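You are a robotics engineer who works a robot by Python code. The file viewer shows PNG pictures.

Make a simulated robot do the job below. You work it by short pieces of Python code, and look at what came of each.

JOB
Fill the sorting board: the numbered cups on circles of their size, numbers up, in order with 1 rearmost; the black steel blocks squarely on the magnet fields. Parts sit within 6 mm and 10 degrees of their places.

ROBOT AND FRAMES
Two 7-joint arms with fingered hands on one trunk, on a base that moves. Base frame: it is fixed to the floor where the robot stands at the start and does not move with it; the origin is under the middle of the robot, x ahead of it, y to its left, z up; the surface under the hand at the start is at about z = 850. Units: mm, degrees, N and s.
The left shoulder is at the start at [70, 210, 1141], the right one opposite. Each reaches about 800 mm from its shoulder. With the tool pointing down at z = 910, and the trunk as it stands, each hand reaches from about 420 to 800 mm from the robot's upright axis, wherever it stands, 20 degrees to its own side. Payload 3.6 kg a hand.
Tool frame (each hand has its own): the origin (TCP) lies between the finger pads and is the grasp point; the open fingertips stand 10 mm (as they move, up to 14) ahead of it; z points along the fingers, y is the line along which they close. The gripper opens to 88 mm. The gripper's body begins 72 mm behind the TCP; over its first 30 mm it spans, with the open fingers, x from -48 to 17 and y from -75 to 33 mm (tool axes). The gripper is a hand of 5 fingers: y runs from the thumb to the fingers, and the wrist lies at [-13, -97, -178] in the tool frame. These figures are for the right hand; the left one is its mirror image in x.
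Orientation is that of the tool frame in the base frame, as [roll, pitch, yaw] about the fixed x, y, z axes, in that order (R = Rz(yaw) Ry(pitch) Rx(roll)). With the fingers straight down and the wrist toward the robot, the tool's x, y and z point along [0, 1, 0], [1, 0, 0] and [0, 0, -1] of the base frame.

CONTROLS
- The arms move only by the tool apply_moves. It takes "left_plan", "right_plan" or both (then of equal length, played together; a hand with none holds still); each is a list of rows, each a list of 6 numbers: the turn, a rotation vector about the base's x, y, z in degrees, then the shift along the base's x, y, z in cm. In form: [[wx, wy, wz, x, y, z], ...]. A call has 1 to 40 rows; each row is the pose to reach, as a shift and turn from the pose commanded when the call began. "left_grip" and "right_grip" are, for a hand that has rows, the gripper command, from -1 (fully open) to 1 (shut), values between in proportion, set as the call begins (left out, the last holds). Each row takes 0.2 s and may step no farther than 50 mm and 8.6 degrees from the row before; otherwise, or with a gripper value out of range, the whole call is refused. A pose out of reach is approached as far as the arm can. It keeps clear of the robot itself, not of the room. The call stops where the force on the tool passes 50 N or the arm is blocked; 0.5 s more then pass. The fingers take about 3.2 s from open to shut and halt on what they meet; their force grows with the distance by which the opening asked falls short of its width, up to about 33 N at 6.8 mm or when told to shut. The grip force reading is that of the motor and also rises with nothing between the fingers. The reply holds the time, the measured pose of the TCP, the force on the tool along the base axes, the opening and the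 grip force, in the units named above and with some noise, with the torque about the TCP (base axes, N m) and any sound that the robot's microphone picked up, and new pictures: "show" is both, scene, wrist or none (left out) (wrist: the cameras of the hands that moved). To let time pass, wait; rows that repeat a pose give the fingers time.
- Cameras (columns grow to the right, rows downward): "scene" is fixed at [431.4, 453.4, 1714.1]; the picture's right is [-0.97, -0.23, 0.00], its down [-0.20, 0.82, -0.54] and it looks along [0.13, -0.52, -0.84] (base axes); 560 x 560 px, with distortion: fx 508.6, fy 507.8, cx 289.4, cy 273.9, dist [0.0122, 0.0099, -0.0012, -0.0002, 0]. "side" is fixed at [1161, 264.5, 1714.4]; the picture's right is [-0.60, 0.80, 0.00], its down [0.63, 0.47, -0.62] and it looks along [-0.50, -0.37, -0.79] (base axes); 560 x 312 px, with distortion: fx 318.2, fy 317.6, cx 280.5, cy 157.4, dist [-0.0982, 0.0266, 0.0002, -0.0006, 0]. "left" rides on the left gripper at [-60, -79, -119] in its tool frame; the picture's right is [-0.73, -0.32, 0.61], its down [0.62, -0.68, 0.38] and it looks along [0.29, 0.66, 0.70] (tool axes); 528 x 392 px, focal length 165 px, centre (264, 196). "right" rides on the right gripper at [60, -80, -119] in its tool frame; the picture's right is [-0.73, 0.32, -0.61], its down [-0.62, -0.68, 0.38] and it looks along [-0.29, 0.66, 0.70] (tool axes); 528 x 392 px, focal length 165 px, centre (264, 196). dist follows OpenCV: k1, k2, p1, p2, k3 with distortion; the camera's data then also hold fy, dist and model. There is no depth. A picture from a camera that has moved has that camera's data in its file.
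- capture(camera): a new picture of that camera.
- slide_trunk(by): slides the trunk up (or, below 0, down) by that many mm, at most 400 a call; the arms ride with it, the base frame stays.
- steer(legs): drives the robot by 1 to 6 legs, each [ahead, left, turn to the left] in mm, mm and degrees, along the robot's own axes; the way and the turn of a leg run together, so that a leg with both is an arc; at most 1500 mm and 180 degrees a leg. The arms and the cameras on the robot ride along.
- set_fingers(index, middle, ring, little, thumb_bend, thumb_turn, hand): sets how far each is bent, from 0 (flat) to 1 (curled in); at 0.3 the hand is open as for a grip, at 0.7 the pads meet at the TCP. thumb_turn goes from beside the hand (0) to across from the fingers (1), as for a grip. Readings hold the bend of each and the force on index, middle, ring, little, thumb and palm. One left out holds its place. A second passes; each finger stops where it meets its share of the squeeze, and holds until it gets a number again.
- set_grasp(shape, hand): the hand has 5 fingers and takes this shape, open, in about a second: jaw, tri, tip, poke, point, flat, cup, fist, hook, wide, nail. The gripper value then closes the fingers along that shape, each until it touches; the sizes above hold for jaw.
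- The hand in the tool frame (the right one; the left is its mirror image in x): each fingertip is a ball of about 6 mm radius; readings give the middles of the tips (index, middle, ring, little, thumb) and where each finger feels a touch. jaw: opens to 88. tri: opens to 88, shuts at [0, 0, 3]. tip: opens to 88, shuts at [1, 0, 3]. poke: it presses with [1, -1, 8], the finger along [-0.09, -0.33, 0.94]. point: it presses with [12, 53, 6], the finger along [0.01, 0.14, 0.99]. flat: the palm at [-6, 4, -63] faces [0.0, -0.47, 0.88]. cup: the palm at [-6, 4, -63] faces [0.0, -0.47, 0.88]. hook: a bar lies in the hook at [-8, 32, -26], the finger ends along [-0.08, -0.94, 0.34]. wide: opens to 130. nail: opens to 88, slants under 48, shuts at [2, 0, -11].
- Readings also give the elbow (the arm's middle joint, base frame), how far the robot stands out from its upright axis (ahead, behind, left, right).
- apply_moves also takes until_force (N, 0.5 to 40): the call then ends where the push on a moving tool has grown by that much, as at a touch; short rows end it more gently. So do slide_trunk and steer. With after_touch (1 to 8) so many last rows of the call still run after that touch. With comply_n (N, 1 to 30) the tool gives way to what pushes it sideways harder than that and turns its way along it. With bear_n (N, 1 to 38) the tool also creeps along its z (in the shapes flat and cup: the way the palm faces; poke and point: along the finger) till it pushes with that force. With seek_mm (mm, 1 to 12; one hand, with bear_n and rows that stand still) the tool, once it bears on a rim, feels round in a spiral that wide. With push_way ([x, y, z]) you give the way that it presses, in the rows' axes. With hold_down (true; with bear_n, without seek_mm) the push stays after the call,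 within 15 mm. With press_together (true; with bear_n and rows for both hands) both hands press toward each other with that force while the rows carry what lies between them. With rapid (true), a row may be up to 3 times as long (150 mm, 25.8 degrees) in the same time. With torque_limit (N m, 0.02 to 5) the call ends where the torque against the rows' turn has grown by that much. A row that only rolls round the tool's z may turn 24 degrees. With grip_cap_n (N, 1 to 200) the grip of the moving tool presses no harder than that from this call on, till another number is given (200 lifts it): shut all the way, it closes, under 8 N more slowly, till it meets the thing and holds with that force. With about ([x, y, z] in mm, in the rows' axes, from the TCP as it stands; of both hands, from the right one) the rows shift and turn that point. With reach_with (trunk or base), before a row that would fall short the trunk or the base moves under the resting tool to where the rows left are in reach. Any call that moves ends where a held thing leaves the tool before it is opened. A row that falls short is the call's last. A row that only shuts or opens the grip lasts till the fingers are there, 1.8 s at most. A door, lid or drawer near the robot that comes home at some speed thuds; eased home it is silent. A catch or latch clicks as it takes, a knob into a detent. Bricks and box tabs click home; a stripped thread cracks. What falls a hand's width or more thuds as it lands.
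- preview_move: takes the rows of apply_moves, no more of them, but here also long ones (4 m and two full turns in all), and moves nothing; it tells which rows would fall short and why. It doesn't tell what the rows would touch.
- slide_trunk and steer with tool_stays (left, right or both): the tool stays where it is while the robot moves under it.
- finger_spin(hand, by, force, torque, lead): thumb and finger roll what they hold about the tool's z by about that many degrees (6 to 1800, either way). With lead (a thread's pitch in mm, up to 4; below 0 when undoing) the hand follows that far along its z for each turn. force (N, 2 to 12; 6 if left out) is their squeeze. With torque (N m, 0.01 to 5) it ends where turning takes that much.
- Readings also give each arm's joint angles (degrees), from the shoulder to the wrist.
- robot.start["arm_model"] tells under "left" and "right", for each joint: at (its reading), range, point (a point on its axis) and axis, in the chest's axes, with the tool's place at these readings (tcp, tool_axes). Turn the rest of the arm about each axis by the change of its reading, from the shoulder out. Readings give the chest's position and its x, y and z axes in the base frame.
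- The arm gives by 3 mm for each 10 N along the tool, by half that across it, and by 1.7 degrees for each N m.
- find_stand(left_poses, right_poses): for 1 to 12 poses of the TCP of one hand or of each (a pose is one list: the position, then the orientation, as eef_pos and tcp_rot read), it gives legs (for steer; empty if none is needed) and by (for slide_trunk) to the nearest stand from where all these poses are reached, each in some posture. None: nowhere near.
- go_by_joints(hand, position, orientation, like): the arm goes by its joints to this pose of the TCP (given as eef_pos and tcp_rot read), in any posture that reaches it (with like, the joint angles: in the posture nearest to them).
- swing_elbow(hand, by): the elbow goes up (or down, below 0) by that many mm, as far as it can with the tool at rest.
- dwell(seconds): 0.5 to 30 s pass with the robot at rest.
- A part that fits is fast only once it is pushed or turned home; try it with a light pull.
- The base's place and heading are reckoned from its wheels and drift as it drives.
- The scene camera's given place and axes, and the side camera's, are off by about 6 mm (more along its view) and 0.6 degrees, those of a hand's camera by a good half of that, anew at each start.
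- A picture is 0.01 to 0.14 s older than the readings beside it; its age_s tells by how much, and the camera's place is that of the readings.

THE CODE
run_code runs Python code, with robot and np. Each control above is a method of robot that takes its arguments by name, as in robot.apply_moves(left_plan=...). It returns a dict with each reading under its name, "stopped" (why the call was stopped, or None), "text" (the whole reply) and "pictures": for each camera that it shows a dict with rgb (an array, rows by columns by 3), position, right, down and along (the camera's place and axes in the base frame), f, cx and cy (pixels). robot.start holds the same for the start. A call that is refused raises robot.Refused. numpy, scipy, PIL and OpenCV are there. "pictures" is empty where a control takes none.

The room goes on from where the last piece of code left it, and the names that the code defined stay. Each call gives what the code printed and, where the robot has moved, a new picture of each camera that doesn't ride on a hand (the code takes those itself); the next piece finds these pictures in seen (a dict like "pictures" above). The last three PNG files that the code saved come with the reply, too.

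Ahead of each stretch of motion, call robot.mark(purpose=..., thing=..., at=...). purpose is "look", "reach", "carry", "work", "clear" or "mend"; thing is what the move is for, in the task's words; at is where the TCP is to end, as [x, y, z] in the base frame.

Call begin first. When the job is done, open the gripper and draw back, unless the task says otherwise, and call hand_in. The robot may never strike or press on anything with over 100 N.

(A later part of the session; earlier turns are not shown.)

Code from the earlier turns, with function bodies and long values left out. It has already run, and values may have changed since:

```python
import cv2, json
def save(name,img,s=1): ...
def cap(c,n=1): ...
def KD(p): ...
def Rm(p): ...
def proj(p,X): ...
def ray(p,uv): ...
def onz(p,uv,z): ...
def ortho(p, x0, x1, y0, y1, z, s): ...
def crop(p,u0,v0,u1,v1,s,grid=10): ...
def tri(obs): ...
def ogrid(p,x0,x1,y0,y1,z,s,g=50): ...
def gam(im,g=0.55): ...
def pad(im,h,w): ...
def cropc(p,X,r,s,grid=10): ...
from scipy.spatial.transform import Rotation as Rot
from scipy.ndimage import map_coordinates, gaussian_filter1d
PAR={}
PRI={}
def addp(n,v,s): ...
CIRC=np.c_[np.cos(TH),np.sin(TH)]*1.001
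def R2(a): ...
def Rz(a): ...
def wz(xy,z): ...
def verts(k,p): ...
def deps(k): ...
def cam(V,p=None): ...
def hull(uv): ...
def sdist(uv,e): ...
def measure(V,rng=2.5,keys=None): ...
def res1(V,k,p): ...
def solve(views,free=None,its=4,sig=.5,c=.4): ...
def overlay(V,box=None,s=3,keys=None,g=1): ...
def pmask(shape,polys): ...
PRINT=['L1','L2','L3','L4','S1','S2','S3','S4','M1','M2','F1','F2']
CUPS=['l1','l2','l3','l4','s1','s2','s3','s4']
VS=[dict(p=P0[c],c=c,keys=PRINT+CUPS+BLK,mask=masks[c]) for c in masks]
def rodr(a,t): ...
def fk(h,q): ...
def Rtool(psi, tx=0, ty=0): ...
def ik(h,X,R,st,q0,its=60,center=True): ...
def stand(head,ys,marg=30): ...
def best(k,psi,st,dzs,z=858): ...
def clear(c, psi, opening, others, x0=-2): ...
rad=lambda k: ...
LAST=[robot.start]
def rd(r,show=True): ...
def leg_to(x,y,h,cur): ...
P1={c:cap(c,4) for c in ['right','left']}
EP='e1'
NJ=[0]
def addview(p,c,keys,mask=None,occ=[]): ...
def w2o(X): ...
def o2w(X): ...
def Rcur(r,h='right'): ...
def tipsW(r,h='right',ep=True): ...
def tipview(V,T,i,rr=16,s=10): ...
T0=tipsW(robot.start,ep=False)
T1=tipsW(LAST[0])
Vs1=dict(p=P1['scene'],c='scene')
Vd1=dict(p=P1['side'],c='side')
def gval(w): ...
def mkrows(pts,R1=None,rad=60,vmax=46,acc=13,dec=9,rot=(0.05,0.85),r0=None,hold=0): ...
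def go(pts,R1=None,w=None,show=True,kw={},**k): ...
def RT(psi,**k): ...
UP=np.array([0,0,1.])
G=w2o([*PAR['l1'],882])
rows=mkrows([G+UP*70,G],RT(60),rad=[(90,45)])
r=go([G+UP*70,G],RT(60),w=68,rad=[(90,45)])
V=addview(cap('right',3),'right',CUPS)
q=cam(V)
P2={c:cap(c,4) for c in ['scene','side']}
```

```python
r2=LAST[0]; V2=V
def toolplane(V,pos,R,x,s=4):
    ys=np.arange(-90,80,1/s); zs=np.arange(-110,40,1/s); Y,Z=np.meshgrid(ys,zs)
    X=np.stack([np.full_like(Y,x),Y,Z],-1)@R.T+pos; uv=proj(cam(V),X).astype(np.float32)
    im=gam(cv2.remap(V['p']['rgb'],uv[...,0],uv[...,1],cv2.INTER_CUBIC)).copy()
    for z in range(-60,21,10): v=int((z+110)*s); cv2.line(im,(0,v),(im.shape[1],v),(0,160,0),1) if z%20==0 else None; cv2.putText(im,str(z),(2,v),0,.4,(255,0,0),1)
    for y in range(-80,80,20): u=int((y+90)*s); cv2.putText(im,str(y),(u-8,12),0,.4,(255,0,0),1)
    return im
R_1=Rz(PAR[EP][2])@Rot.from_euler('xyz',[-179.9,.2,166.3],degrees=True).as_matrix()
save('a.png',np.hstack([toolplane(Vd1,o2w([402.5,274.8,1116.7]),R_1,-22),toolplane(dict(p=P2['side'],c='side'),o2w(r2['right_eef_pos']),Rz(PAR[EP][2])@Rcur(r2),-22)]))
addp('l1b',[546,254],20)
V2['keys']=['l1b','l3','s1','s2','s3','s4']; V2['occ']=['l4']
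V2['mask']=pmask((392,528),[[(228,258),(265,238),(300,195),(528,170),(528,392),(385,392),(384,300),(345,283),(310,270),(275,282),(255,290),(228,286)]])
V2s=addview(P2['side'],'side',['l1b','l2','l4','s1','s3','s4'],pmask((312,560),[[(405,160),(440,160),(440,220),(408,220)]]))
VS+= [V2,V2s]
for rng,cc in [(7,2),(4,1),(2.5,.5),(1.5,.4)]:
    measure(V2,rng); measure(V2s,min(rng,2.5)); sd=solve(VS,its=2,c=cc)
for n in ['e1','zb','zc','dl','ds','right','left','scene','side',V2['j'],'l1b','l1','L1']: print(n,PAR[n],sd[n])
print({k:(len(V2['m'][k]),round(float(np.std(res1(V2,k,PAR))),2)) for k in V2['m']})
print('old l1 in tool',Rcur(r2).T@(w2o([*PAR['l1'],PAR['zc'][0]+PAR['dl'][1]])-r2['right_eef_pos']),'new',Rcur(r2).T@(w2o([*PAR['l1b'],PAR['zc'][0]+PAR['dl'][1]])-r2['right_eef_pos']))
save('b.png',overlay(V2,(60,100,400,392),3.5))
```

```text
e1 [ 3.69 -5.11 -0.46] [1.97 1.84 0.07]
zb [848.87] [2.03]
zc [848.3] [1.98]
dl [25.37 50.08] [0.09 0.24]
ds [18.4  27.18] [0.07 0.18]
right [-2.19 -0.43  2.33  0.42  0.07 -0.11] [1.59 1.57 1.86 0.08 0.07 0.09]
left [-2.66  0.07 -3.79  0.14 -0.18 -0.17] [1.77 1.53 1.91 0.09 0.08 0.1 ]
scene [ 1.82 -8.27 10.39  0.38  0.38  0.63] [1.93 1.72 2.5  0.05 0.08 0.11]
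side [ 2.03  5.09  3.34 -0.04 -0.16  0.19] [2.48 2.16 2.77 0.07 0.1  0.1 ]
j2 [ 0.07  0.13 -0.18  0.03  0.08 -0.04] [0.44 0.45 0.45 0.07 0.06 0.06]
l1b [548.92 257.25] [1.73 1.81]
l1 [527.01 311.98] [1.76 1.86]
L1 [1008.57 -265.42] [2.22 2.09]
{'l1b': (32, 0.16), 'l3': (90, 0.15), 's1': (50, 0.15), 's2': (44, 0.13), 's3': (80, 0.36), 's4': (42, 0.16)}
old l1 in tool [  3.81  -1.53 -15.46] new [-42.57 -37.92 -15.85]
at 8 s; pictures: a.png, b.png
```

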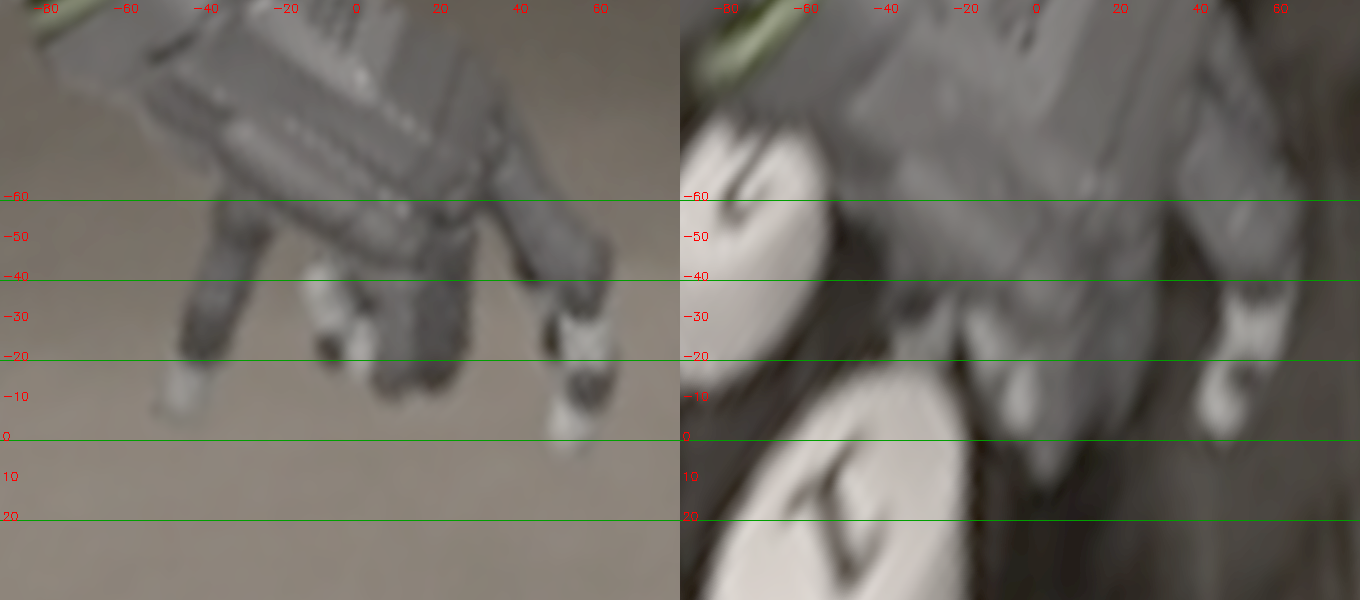

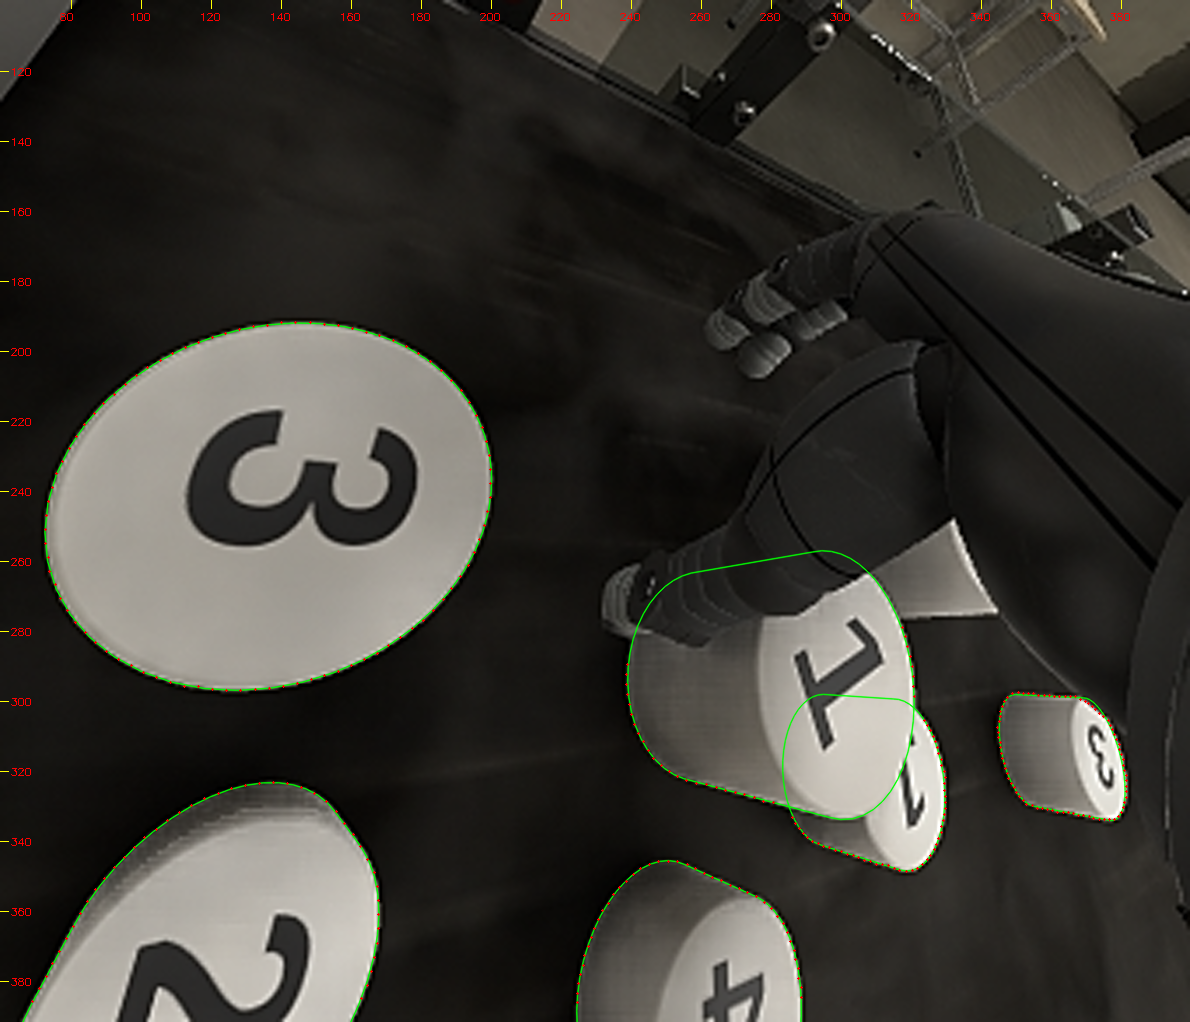

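```python
def ztop(k): return PAR['zc'][0]+PAR['d'+k[0]][1]
G=w2o([*PAR['l1b'],ztop('l')-6.5]); p=np.array(LAST[0]['right_eef_pos'])
robot.mark(purpose='mend',thing='large cup 1',at=G.tolist())
r=go([[p[0],p[1],938],G+UP*36],RT(56),w=76,rad=[(25,25)],rot=(.5,1),acc=9,dec=7)
hm=pmask((392,528),[[(258,190),(272,170),(312,154),(345,158),(432,190),(528,170),(528,392),(385,392),(378,302),(332,255),(285,282),(258,293),(226,296),(222,270),(245,252),(268,238),(276,212),(262,206)]])
V=addview(cap('right',3),'right',['l1b','l2','l3','l4','s1','s2','s3','s4'],hm); VS.append(V)
for rng,cc in [(3,1),(1.5,.4)]:
    measure(V,rng); sd=solve(VS,its=2,c=cc)
for n in ['e1','zb','zc','dl','right',V['j'],'l1b']: print(n,PAR[n],sd[n])
print({k:(len(V['m'][k]),round(float(np.std(res1(V,k,PAR))),2)) for k in V['m']})
def intool(X,r=None):
    r=r or LAST[0]; return Rcur(r).T@(w2o(X)-r['right_eef_pos'])
print('top in tool',intool([*PAR['l1b'],ztop('l')]),r['right_fingertips'])
save('a.png',overlay(V,(100,120,400,392),3.5,g=.7))
```

```text
t 9.9 stop None pos [542.5, 260.5, 927.3] rot [-179.7, 0.2, 146.5] F [-0.2, 0.1, -0.6] w 76.5 gf 0.1 ff [0.0, 0.0, 0.0, 0.0, 0.0, 0.1] 
   q [106.0, 54.8, -116.8, 105.8, 57.2, -64.6, 81.8] elb [634.9, -77.2, 1184.7] chest [138.3, -225.7, 1139.9] []
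e1 [ 1.43 -3.56 -0.45] [1.68 1.62 0.06]
zb [848.58] [2.06]
zc [848.] [2.01]
dl [25.41 50.1 ] [0.08 0.23]
right [-2.22  0.95  1.31  0.41  0.08 -0.08] [1.58 1.5  1.78 0.08 0.07 0.09]
j3 [-0.93  0.02  0.27 -0.01 -0.01  0.01] [0.36 0.37 0.31 0.07 0.06 0.05]
l1b [547.13 257.15] [1.6  1.69]
{'l1b': (57, 0.16), 'l3': (90, 0.17), 'l4': (7, 0.15), 's2': (90, 0.14), 's3': (31, 0.19), 's4': (74, 0.13)}
top in tool [-1.21 -1.14 29.22] [[7.3, 44.1, 4.2], [-7.6, 44.0, 3.0], [-21.2, -5.4, -46.2], [-30.0, -7.5, -51.7], [-0.3, -45.8, 2.0]]
at 10 s; pictures: scene, side, a.png
```

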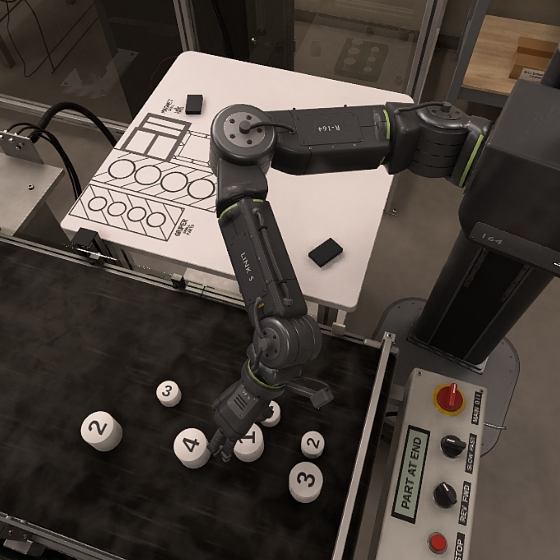

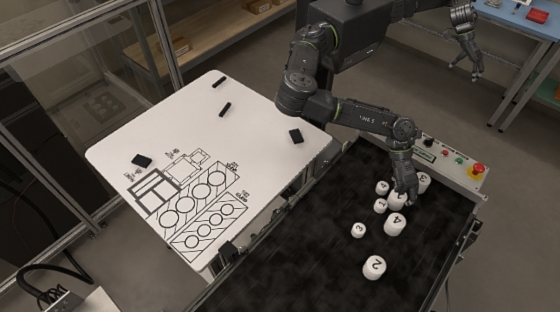

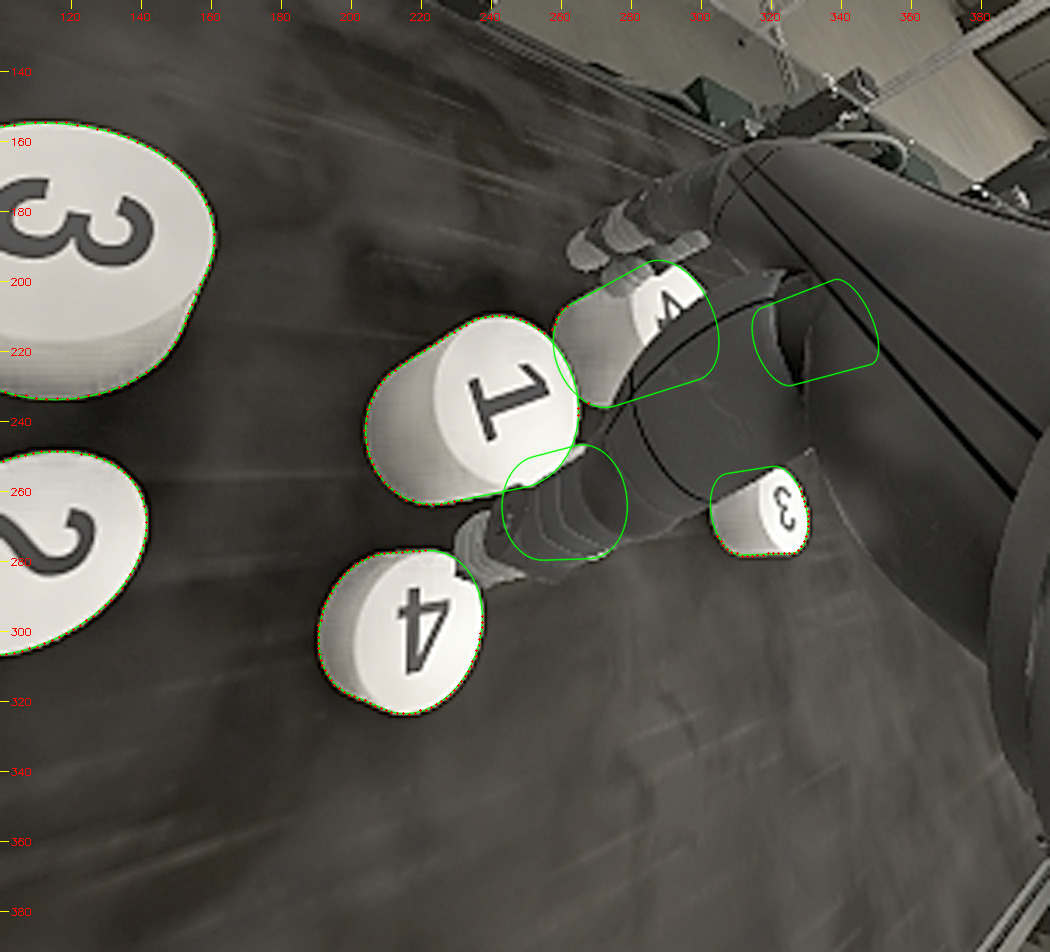

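```python
for n in PAR:
    if n[0]=='j': PRI[n]=(PRI[n][0],np.array([.9,.9,.9,.15,.15,.15]))
def addview(p,c,keys,mask=None,occ=[]):
    V=dict(p=p,c=c,keys=list(keys),mask=mask,occ=list(occ),m={},r=LAST[0])
    if c in('right','left'):
        V['e']=EP; NJ[0]+=1; V['j']='j%d'%NJ[0]; addp(V['j'],np.zeros(6),[.9,.9,.9,.15,.15,.15])
    return V
sd=solve(VS,its=2)
for n in ['e1','zb','zc','dl','right','l1b']: print(n,PAR[n],sd[n])
G=w2o([*PAR['l1b'],ztop('l')-6])
robot.mark(purpose='reach',thing='large cup 1',at=G.tolist())
r=go([G],RT(56),vmax=14,acc=7,dec=4)
Va=addview(cap('right',2),'right',['l1b'],hm)
Z=[[0]*6]
r=rd(robot.apply_moves(right_plan=Z,right_grip=1,grip_cap_n=9)); print(r['right_fingertips']); print(r['text'])
Vb=addview(cap('right',2),'right',['l1b'],hm)
save('a.png',np.hstack([overlay(v,(180,160,340,320),4,g=.7) for v in (Va,Vb)]))
```

```text
e1 [ 1.85 -4.12 -0.42] [2.02 1.99 0.08]
zb [848.3] [2.08]
zc [847.53] [2.03]
dl [25.44 50.16] [0.1  0.25]
right [-1.85  0.53  1.96  0.4   0.06 -0.07] [1.62 1.67 1.94 0.09 0.08 0.1 ]
l1b [548.11 257.09] [1.81 1.84]
t 11.6 stop None pos [543.3, 258.5, 890.7] rot [-179.9, -0.2, 146.3] F [0.6, 0.1, 0.3] w 76.5 gf 0.1 ff [0.0, 0.1, 0.0, 0.0, 0.0, 0.0] 
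   q [101.2, 54.6, -117.5, 105.3, 52.1, -61.9, 85.3] elb [633.3, -74.7, 1165.1] chest [138.4, -225.8, 1139.9] []
t 14.2 stop None pos [543.6, 258.6, 890.8] rot [-179.8, -0.2, 146.3] F [-0.4, 0.0, -0.3] w 43.4 gf 8.8 ff [4.7, 4.0, 0.0, 0.0, 8.7, 0.1] 
   q [101.2, 54.6, -117.5, 105.2, 52.1, -61.8, 85.2] elb [633.3, -74.7, 1165.1] chest [138.4, -225.7, 1139.9] ['right_touch: [[7.4, 23.8, 3.0], [-5.9, 23.3, 2.9], -, -, [1.1, -25.1, 1.3]]']
[[7.3, 26.6, 2.9], [-7.6, 27.3, 2.7], [-20.7, -5.4, -51.7], [-30.1, -7.5, -55.7], [-0.2, -29.1, 1.9]]
time_s: 14.2
left_eef_pos: [2.2, 237.9, 1029.6]
left_tcp_rot: [-179.9, -0.1, 166.3]
left_contact_force: [0.2, -0.1, 0.2]
left_mean force: [-0.03, 0.05, 0.07]
left_moment: [0.01, 0.0, 0.0]
left_grip_width: 87.7
left_grip_force: 0.0
left_shape: jaw
left_bend: [0.3, 0.3, 0.3, 0.3, 0.3, 0.97]
left_finger forces: [0.1, 0.0, 0.0, 0.1, 0.1, 0.1]
left_fingertips: [[-5.6, 49.7, 2.5], [8.6, 49.6, 2.9], [22.6, 50.3, 0.2], [35.9, 48.4, -15.6], [-0.2, -49.8, 1.0]]
left_joint angles: [101.9, 76.1, -86.7, 139.1, 70.0, -80.9, 64.5]
left_elbow: [-310.5, 55.6, 1164.5]
right_eef_pos: [543.6, 258.6, 890.8]
right_tcp_rot: [-179.8, -0.2, 146.3]
right_contact_force: [-0.4, 0.0, -0.3]
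right_mean force: [0.11, 0.02, -0.06]
right_moment: [-0.02, -0.01, -0.03]
right_grip_width: 43.4
right_grip_force: 8.8
right_shape: tri
right_bend: [0.5, 0.51, 0.99, 1.0, 0.5, 1.0]
right_finger forces: [4.7, 4.0, 0.0, 0.0, 8.7, 0.1]
right_fingertips: [[7.3, 26.6, 2.9], [-7.6, 27.3, 2.7], [-20.7, -5.4, -51.7], [-30.1, -7.5, -55.7], [-0.2, -29.1, 1.9]]
right_touch: [[7.4, 23.8, 3.0], [-5.9, 23.3, 2.9], -, -, [1.1, -25.1, 1.3]]
right_joint angles: [101.2, 54.6, -117.5, 105.2, 52.1, -61.8, 85.2]
right_elbow: [633.3, -74.7, 1165.1]
right joints allow a turn about the tool's z of: [80.0, -120.0]
trunk travel left (down, up): [-677.0, 263.0]
robot x, y, heading: [139.1, -229.3, 76.2]
stands out: [621.0, 267.0, 564.0, 520.0]
chest position: [138.4, -225.7, 1139.9]
chest axes: [[0.2376, 0.9714, -0.0025], [-0.9714, 0.2376, -0.0001], [0.0005, 0.0024, 1.0]]
at 14 s; pictures: scene, side, a.png
```

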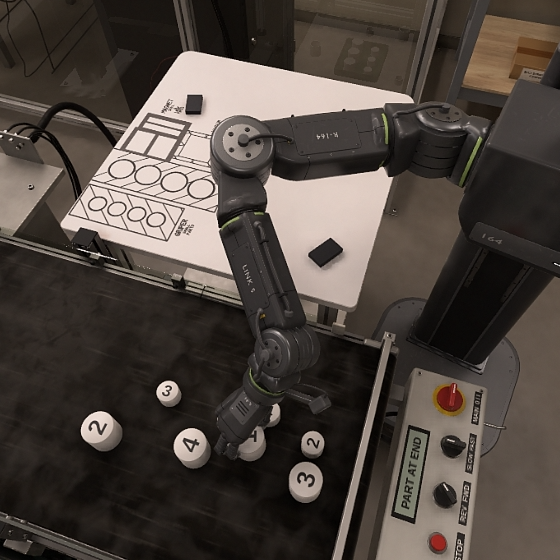

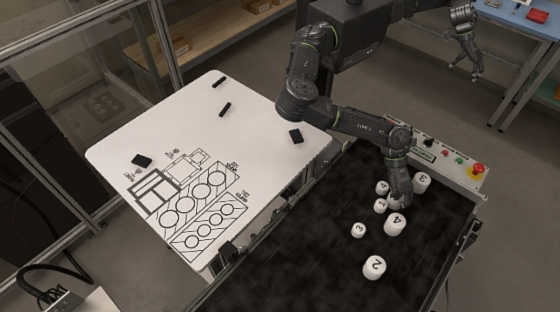

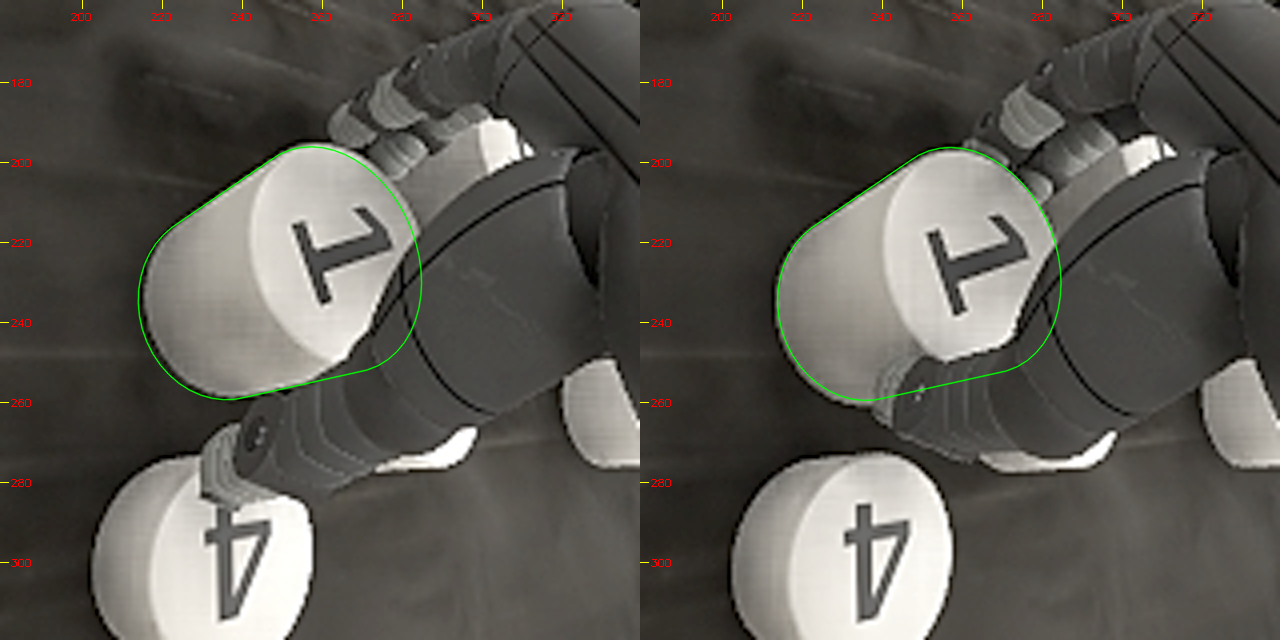

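```python
q=cam(VS[3]); d=ray(q,[426,119])[0]; print('guard top',q['position']+d*(20-q['position'][1])/d[1])
hg=pmask((392,528),[[(256,192),(272,170),(312,154),(345,158),(432,190),(528,170),(528,392),(385,392),(378,302),(332,255),(285,282),(258,280),(236,268),(235,252),(246,240),(268,236),(274,218),(268,206)]])
def inhand(V,k,name,others):
    addp(name,PAR[k],20); V['keys']=[name]+others; V['mask']=hg
    for rng,cc in [(3,1),(2,.5),(1.5,.4)]:
        measure(V,rng); solve([V],[name,V['j']],c=cc,its=2)
    q=cam(V); z=PAR['zc' if k[0] in 'ls' else 'zb'][0]
    H=dict(c=Rm(q)@(np.r_[PAR[name][:2],z]-q['position']),v=(verts(name,PAR)-q['position'])@Rm(q).T,name=name)
    if len(PAR[name])==3: H['d']=Rm(q)@Rz(PAR[name][2])[:,0]
    print('shift at grasp',PAR[name]-PAR[k],'j',PAR[V['j']],{k:(len(V['m'][k]),round(float(np.std(res1(V,k,PAR))),2)) for k in V['m']})
    return H
H=inhand(Vb,'l1b','l1g',['l3','s2','s3','s4']); VS.append(Vb)
T=w2o([*PAR['L1'],891.5+20]); p=np.array(LAST[0]['right_eef_pos'])
pts=[[p[0],p[1],985],[T[0],T[1],985],T]; k=dict(rad=[(50,90),(130,60)],rot=(.15,.85))
rows=mkrows(pts,RT(22),**k); pv=robot.preview_move(right_plan=rows)['text']; print(len(rows),pv)
if pv.startswith('every'):
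    robot.mark(purpose='carry',thing='large cup 1',at=(T-20*UP).tolist())
    r=go(pts,RT(22),**k); print(T)
    V=addview(cap('right',3),'right',PRINT,hg)
    save('a.png',overlay(V,None,2.5))
```

```text
guard top [486.57  20.   897.73]
shift at grasp [-2.22 -1.78] j [-1.38 -0.35 -0.89 -0.05  0.03 -0.06] {'l1g': (43, 0.2), 'l3': (90, 0.17), 's2': (90, 0.14), 's3': (23, 0.16), 's4': (90, 0.16)}
22 every row is in reach
right fingertips at the last pose, as now bent (base frame): [[1031.0, -244.0, 910.0], [1037.0, -258.0, 910.0], [1011.0, -282.0, 964.0], [1014.0, -291.0, 969.0], [982.0, -272.0, 911.0]]
t 19.8 stop None pos [1010.2, -260.2, 912.3] rot [179.6, 0.3, 112.4] F [-0.3, 0.0, 0.9] w 43.4 gf 8.9 ff [4.7, 4.0, 0.0, 0.1, 8.8, 0.0] 
   q [113.8, 110.1, -106.4, 45.8, 86.8, -51.9, -11.6] elb [633.0, -346.3, 1104.1] chest [139.9, -227.2, 1140.7] ['right_touch: [[6.8, 23.8, 2.9], [-6.3, 22.5, 2.8], -, -, [1.5, -24.3, 2.0]]']
[1008.46 -260.79  911.5 ]
at 20 s; pictures: scene, side, a.png
```

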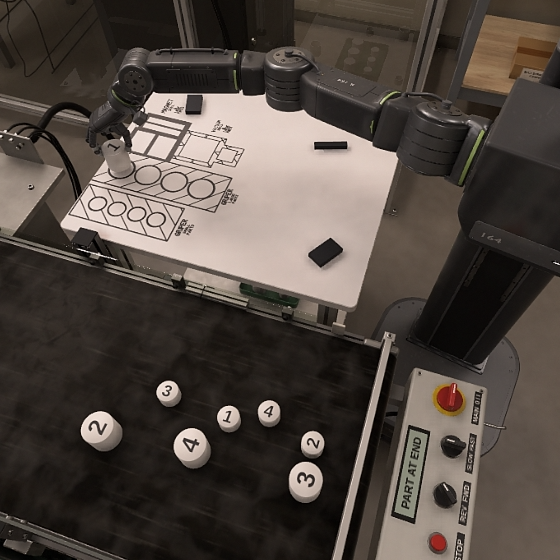

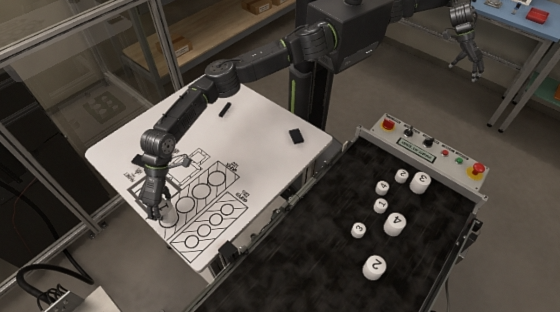

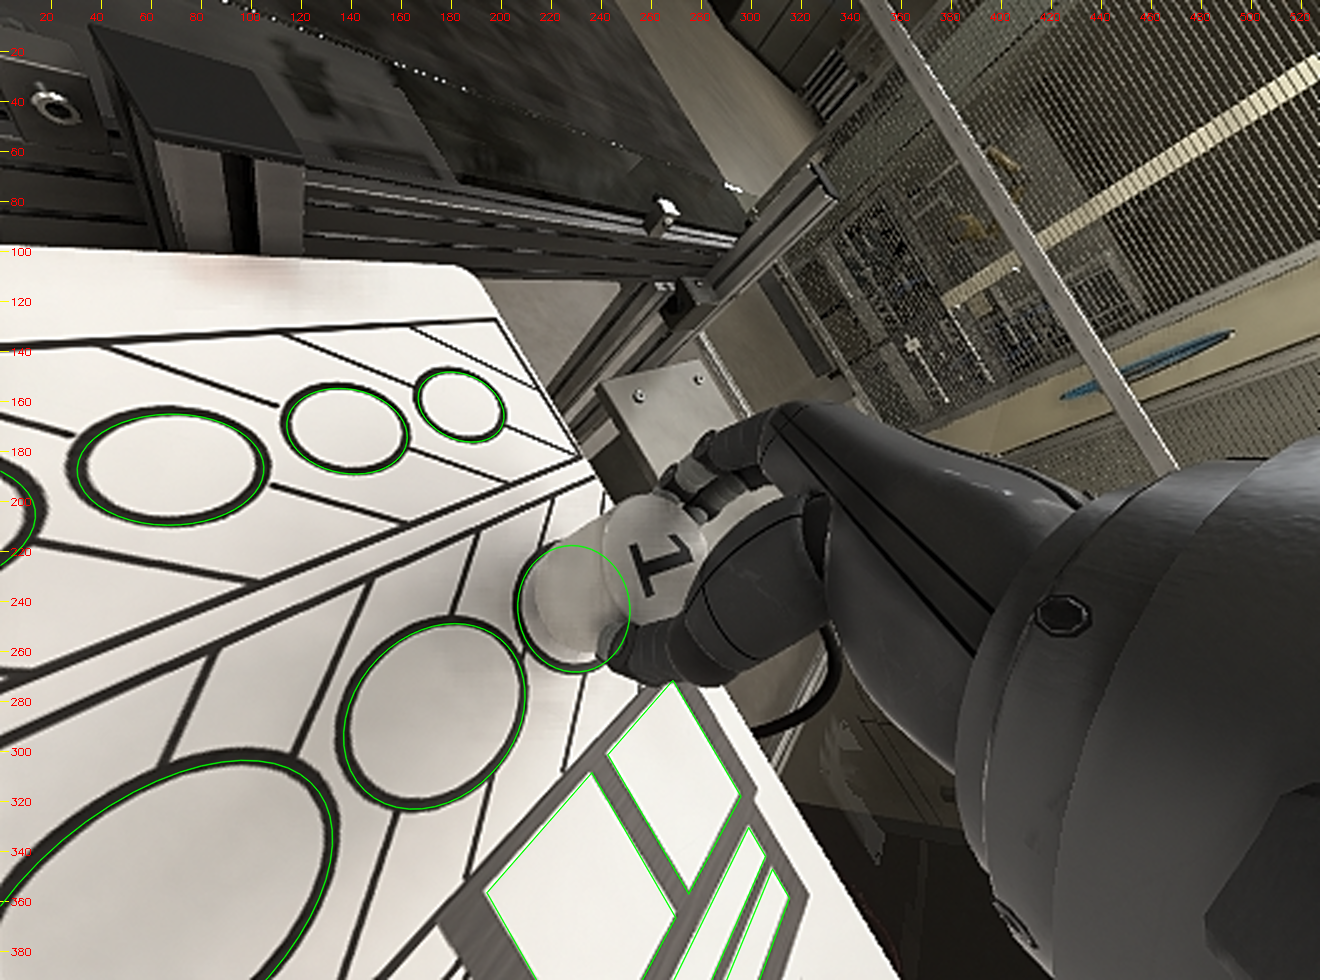

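```python
def measure(V,rng=2.5,keys=None):
    q=cam(V); g=V['p']['rgbf'].mean(2); Hh,W=g.shape
    if keys is None: V['m']={}
    sol={}
    for k in V['keys']+V.get('occ',[]):
        X=verts(k,PAR)
        if (((X-q['position'])@q['along'])>10).all(): sol[k]=proj(q,X)
    for k in (keys or V['keys']):
        if k not in sol: continue
        uv=sol[k]
        if np.abs(uv).max()>3000: continue
        h,t,L,n=hull(uv); cs=np.r_[0,np.cumsum(L)]; s=np.arange(.3,cs[-1],max(1.5,cs[-1]/90)); i=np.searchsorted(cs,s,'right')-1
        f=s-cs[i]; pts=h[i]+t[i]*(f/L[i])[:,None]; nn=n[i]; ok=(pts[:,0]>6)&(pts[:,0]<W-7)&(pts[:,1]>6)&(pts[:,1]<Hh-7)
        if k[0] in 'MFABCD': ok&=(f>.9)&(L[i]-f>.9)
        for k2,uv2 in sol.items():
            if k2!=k and k2[0] in 'lsABCD': ok&=sdist(uv2,pts)>2
        pts,nn=pts[ok],nn[ok]
        if V.get('mask') is not None and len(pts):
            ok=V['mask'][pts[:,1].round().astype(int),pts[:,0].round().astype(int)]==0; pts,nn=pts[ok],nn[ok]
        if len(pts)<6: continue
        wpx=3*q['f']/((verts(k,PAR).mean(0)-q['position'])@q['along']); ex=15+(int(12*wpx) if k[0] in 'LS' else 0)
        o=np.arange(-int(rng*10)-ex,int(rng*10)+ex+1)*.1; S=pts[:,None]+nn[:,None]*o[None,:,None]
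        pr=map_coordinates(g,[S[...,1],S[...,0]],order=1,mode='nearest')
        if k[0] in 'LS':
            sg=max(6,5*wpx); sc=gaussian_filter1d(pr,sg,axis=1,order=2,mode='nearest')*sg**2*2
        else:
            sc=gaussian_filter1d(pr,5,axis=1,order=1)*10*(1 if k[0] in 'ABCD' else -1)
        sc=sc[:,ex:-ex]; oo=o[ex:-ex]; j=sc.argmax(1); m=sc.max(1)
        ok=(j>0)&(j<len(oo)-1)&(m>8)
        if ok.sum()>=6: V['m'][k]=pts[ok]+nn[ok]*oo[j[ok]][:,None]
def stats(V): return {k:(len(V['m'][k]),round(float(np.sqrt(np.mean(res1(V,k,PAR)**2))),2)) for k in V['m']}
def heldW(V,H,key='c'):
    q=cam(V); return H[key]@Rm(q)+q['position']
def heldmask(V,H,base):
    h=hull(proj(cam(V),heldW(V,H,'v')))[0]; return cv2.dilate(pmask((392,528),[h]),np.ones((9,9),np.uint8))|base
def heldview(V,H,box=(150,150,350,330),s=4):
    im=overlay(V,box,s,g=.8); h=hull(proj(cam(V),heldW(V,H,'v')))[0]
    cv2.polylines(im,[(((h-box[:2]+.5)*s-.5)*16).astype(np.int32)],True,(0,120,255),1,cv2.LINE_AA,4); return im
V['mask']=heldmask(V,H,hg); VS.append(V)
for rng,cc in [(3,1),(2,.5)]:
    measure(V,rng); sd=solve(VS,its=2,c=cc)
for n in ['e1','zb','zc','right',V['j'],'L1','rL','rS']: print(n,PAR[n],sd[n])
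H=inhand(Vb,'l1b','l1g',['l3','s2','s3','s4'])
print(stats(V)); print('cup bottom - target',heldW(V,H)-np.r_[PAR['L1'],PAR['zb']])
save('a.png',heldview(V,H,(0,120,360,392),3.5))
```

```text
e1 [ 1.17 -5.05 -0.42] [1.22 1.17 0.06]
zb [848.49] [2.]
zc [847.72] [1.98]
right [-1.5   0.56  2.39  0.38  0.07 -0.04] [1.48 1.4  1.72 0.06 0.06 0.07]
j6 [-0.06 -0.12  0.03  0.05 -0.04  0.03] [0.81 0.82 0.46 0.07 0.11 0.07]
L1 [1009.03 -266.57] [1.92 1.93]
rL [29.03] [0.06]
rS [19.07] [0.05]
shift at grasp [-2.23 -1.79] j [-1.02 -0.16 -0.69 -0.05  0.03 -0.06] {'l1g': (43, 0.2), 'l3': (90, 0.17), 's2': (90, 0.13), 's3': (23, 0.17), 's4': (90, 0.16)}
{'L1': (33, 0.51), 'L2': (88, 0.59), 'L3': (44, 0.25), 'S1': (65, 0.08), 'S2': (87, 0.1), 'S3': (84, 0.51), 'S4': (10, 0.59), 'M1': (76, 0.26), 'M2': (55, 0.34), 'F1': (39, 0.29), 'F2': (25, 0.15)}
cup bottom - target [-1.55  3.27 18.98]
at 20 s; pictures: a.png
```

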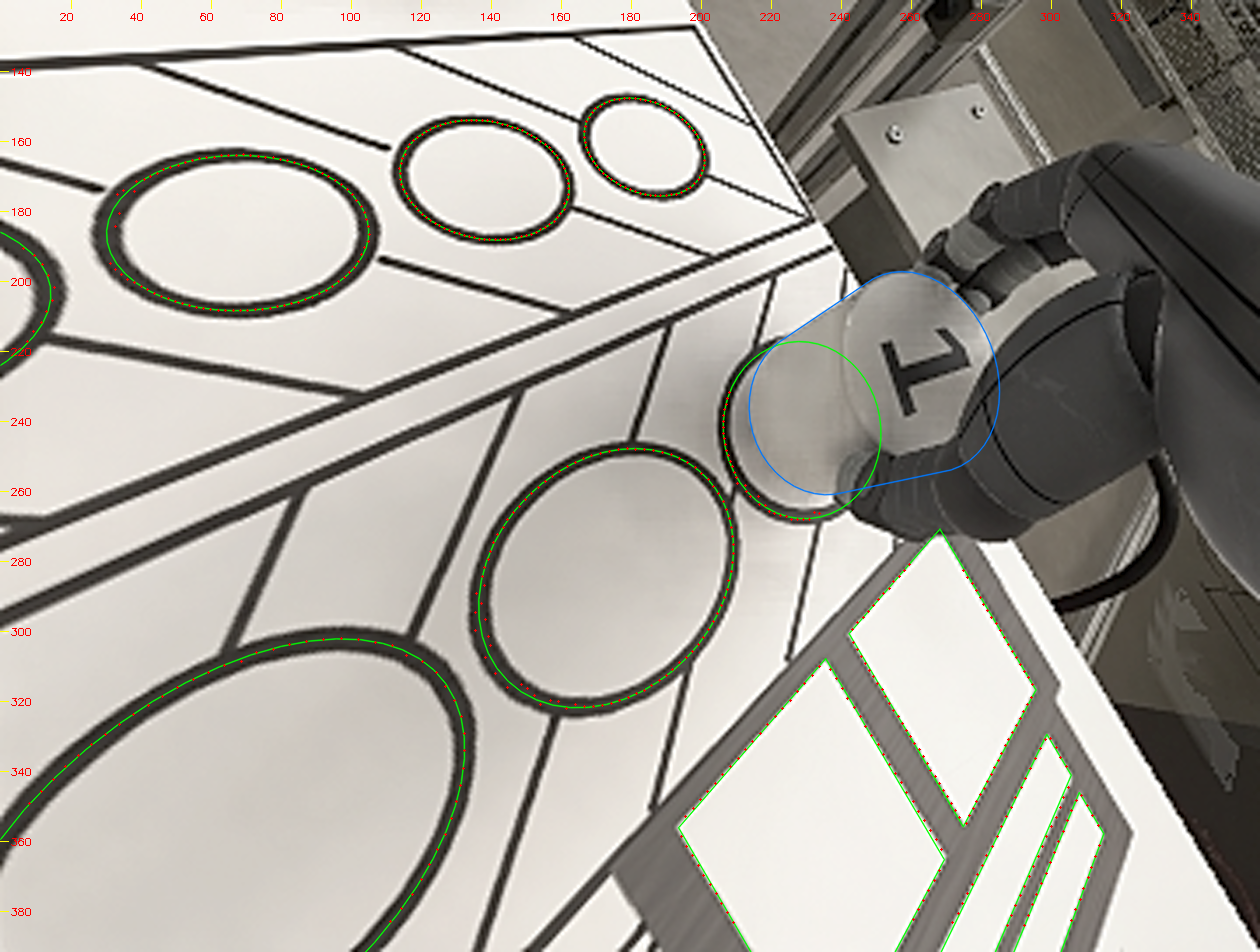

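```python
def here(): return np.array(LAST[0]['right_eef_pos'],float)
PLACED=[]
def locate(H,tk,n=2,mask=None):
    V=addview(cap('right',n),'right',PRINT,hg,occ=PLACED); V['mask']=heldmask(V,H,hg if mask is None else mask)
    for rng,cc in [(4,1.5),(2.5,.7),(2,.5)]:
        measure(V,rng); solve([V],[V['j']],c=cc,its=2)
    e=heldW(V,H)-np.r_[PAR[tk],PAR['zb']]
    print('held - target',e,'j',PAR[V['j']],stats(V)); return V,e
e=heldW(V,H)-np.r_[PAR['L1'],PAR['zb']]
r=go([here()-e-UP*0.3],vmax=10,acc=6,dec=3)
V,e=locate(H,'L1')
save('a.png',heldview(V,H,s=5))
```

```text
t 21.1 stop None pos [1010.2, -263.6, 893.7] rot [179.6, 0.2, 112.3] F [0.7, -0.2, -1.4] w 43.4 gf 9.2 ff [4.8, 4.0, 0.1, 0.1, 8.7, 0.1] 
   q [116.8, 109.8, -111.9, 43.4, 89.6, -49.3, -13.9] elb [634.2, -342.7, 1095.5] chest [139.9, -227.1, 1140.7] ['right_touch: [[7.5, 23.5, 2.9], [-5.2, 23.1, 3.4], -, -, [2.2, -24.5, 1.7]]']
held - target [-0.7  -0.68  0.14] j [-0.76  2.41  1.61  0.03  0.03 -0.02] {'L2': (87, 0.67), 'L3': (34, 0.3), 'S1': (70, 0.15), 'S2': (90, 0.11), 'S3': (82, 0.52), 'M1': (73, 0.28), 'M2': (51, 0.4), 'F1': (35, 0.32), 'F2': (21, 0.19)}
at 21 s; pictures: scene, side, a.png
```

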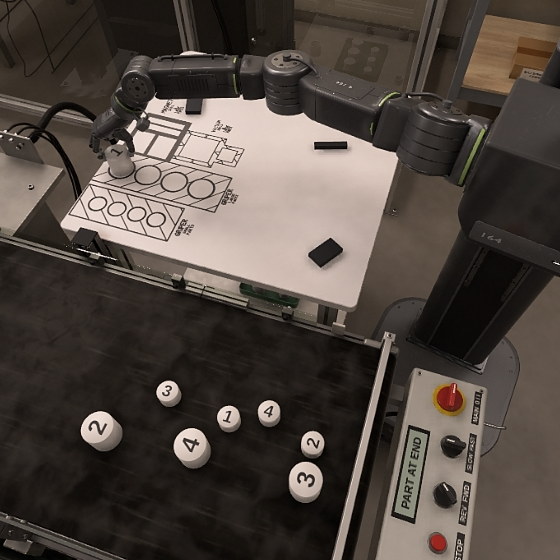

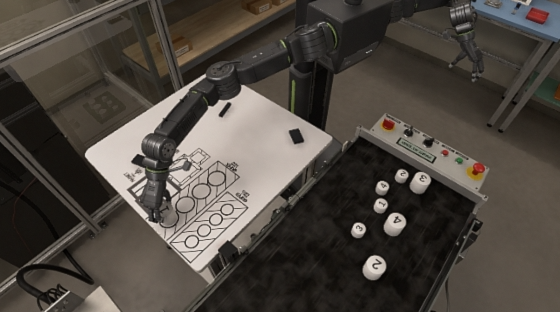

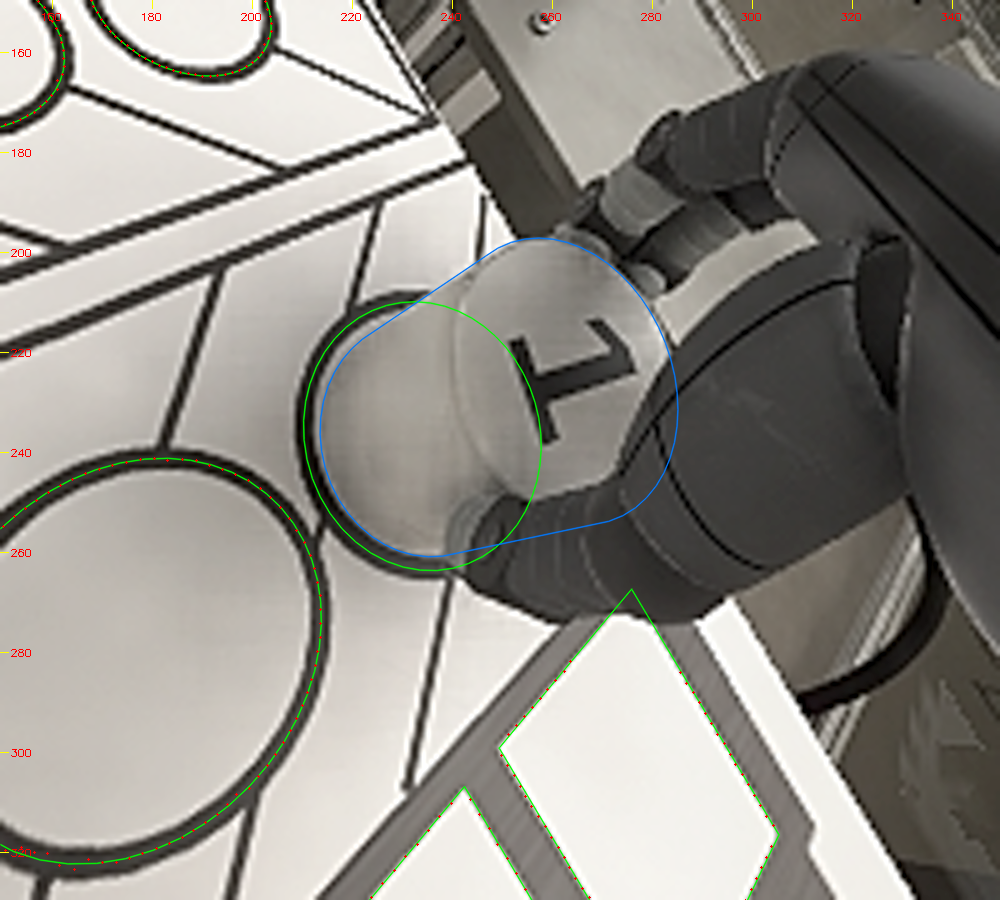

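```python
NAME=lambda k:{'l':'large cup ','s':'small cup '}[k[0]]+k[1] if k[0] in 'ls' else ('black steel block' if k in 'AB' else 'narrow black steel block')
ONBELT=['l2','l3','l4','s1','s2','s3','s4']
DEPTH={'l':6.5,'s':7.5}
def release(k,w,V,H):
    robot.mark(purpose='clear',thing=NAME(k),at=here().tolist())
    r=rd(robot.apply_moves(right_plan=Z,right_grip=gval(w)))
    X=heldW(V,H); v=X[:2]
    if 'd' in H: d=H['d']@Rm(cam(V)); v=np.r_[v,np.degrees(np.arctan2(d[1],d[0]))]
    addp(k+'_p',v,20); PLACED.append(k+'_p'); return r
def checked(pts,R,w=None,**k):
    rows=mkrows(pts,R,**k); pv=robot.preview_move(right_plan=rows)['text']
    if not pv.startswith('every'): raise Exception(pv)
    r=go(pts,R,w=w,**k)
    if r['stopped']: raise Exception(r['text'])
    return r
def over_cup(k,psi,w):
    G=w2o([*PAR[k],ztop(k)-DEPTH[k[0]]]); p=here(); zt=950
    robot.mark(purpose='reach',thing=NAME(k),at=G.tolist())
    r=checked([[p[0],p[1],zt],[G[0],G[1],zt],G+UP*34],RT(psi),w=w,rad=[(zt-p[2]-28,70),(130,60)],rot=(.12,.85))
    V=addview(cap('right',2),'right',ONBELT,hm)
    for rng,cc in [(5,1.5),(2.5,.7),(1.5,.4)]:
        measure(V,rng); solve([V],[V['j']],c=cc,its=2)
    print('j',PAR[V['j']],stats(V)); print('top in tool (readings)',intool([*PAR[k],ztop(k)]),'(camera)',camtool(V,[*PAR[k],ztop(k)]))
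    return V
# nominal camera pose in the tool frame, averaged over the captures so far
def nominal():
    ps=[];Rs=[]
    for _ in range(25):
        c=robot.capture(camera='right'); p=c['pictures']['right']; rr=c if 'right_eef_pos' in c else LAST[0]; R=Rcur(rr)
        ps.append(R.T@(p['position']-rr['right_eef_pos'])); Rs.append(Rm(p)@R)
    print('right_eef_pos' in c,np.std(ps,0)); return np.mean(ps,0),Rot.from_matrix(Rs).mean().as_matrix()
CT,CR=nominal(); print(CT,CR)
def camtool(V,X):
    q=cam(V); c=Rm(q)@(np.array(X,float)-q['position']); d=PAR['right']
    R=Rot.from_rotvec(np.radians(d[3:])).as_matrix()@CR
    return c@R+CT+d[:3]@CR
print('held cup top in tool',camtool(V,heldW(V,H)+UP*PAR['dl'][1]))
release('l1',64,V,H)
V=over_cup('l2',57,74)
save('a.png',overlay(V,(60,120,400,392),3,g=.7))
```

```text
False [0. 0. 0.]
[  58.7   -79.78 -117.17] [[-0.73  0.32 -0.61]
 [-0.62 -0.68  0.38]
 [-0.29  0.66  0.7 ]]
held cup top in tool [ 0.82 -0.73 -3.48]
t 22.6 stop None pos [1010.2, -263.4, 893.8] rot [179.6, 0.2, 112.3] F [-0.9, -0.4, 0.4] w 62.7 gf 0.0 ff [0.1, 0.0, 0.0, 0.0, 0.0, 0.1] 
   q [116.8, 109.8, -111.9, 43.4, 89.6, -49.3, -13.8] elb [634.2, -342.7, 1095.5] chest [139.8, -227.1, 1140.7] []
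t 27.5 stop None pos [777.7, 301.5, 926.7] rot [180.0, 0.0, 147.7] F [0.3, 0.3, 0.1] w 73.3 gf 0.1 ff [0.0, 0.1, 0.1, 0.0, 0.0, 0.0] 
   q [93.1, 52.1, -105.5, 50.6, 86.6, -45.9, 22.3] elb [629.1, -60.0, 1146.0] chest [138.8, -225.5, 1140.6] []
j [-0.22 -0.13 -0.09  0.08 -0.04 -0.09] {'l2': (70, 0.17), 'l4': (27, 0.15), 's3': (52, 0.15)}
top in tool (readings) [ 0.88  1.46 28.9 ] (camera) [ 0.55  1.61 29.88]
at 27 s; pictures: scene, side, a.png
```

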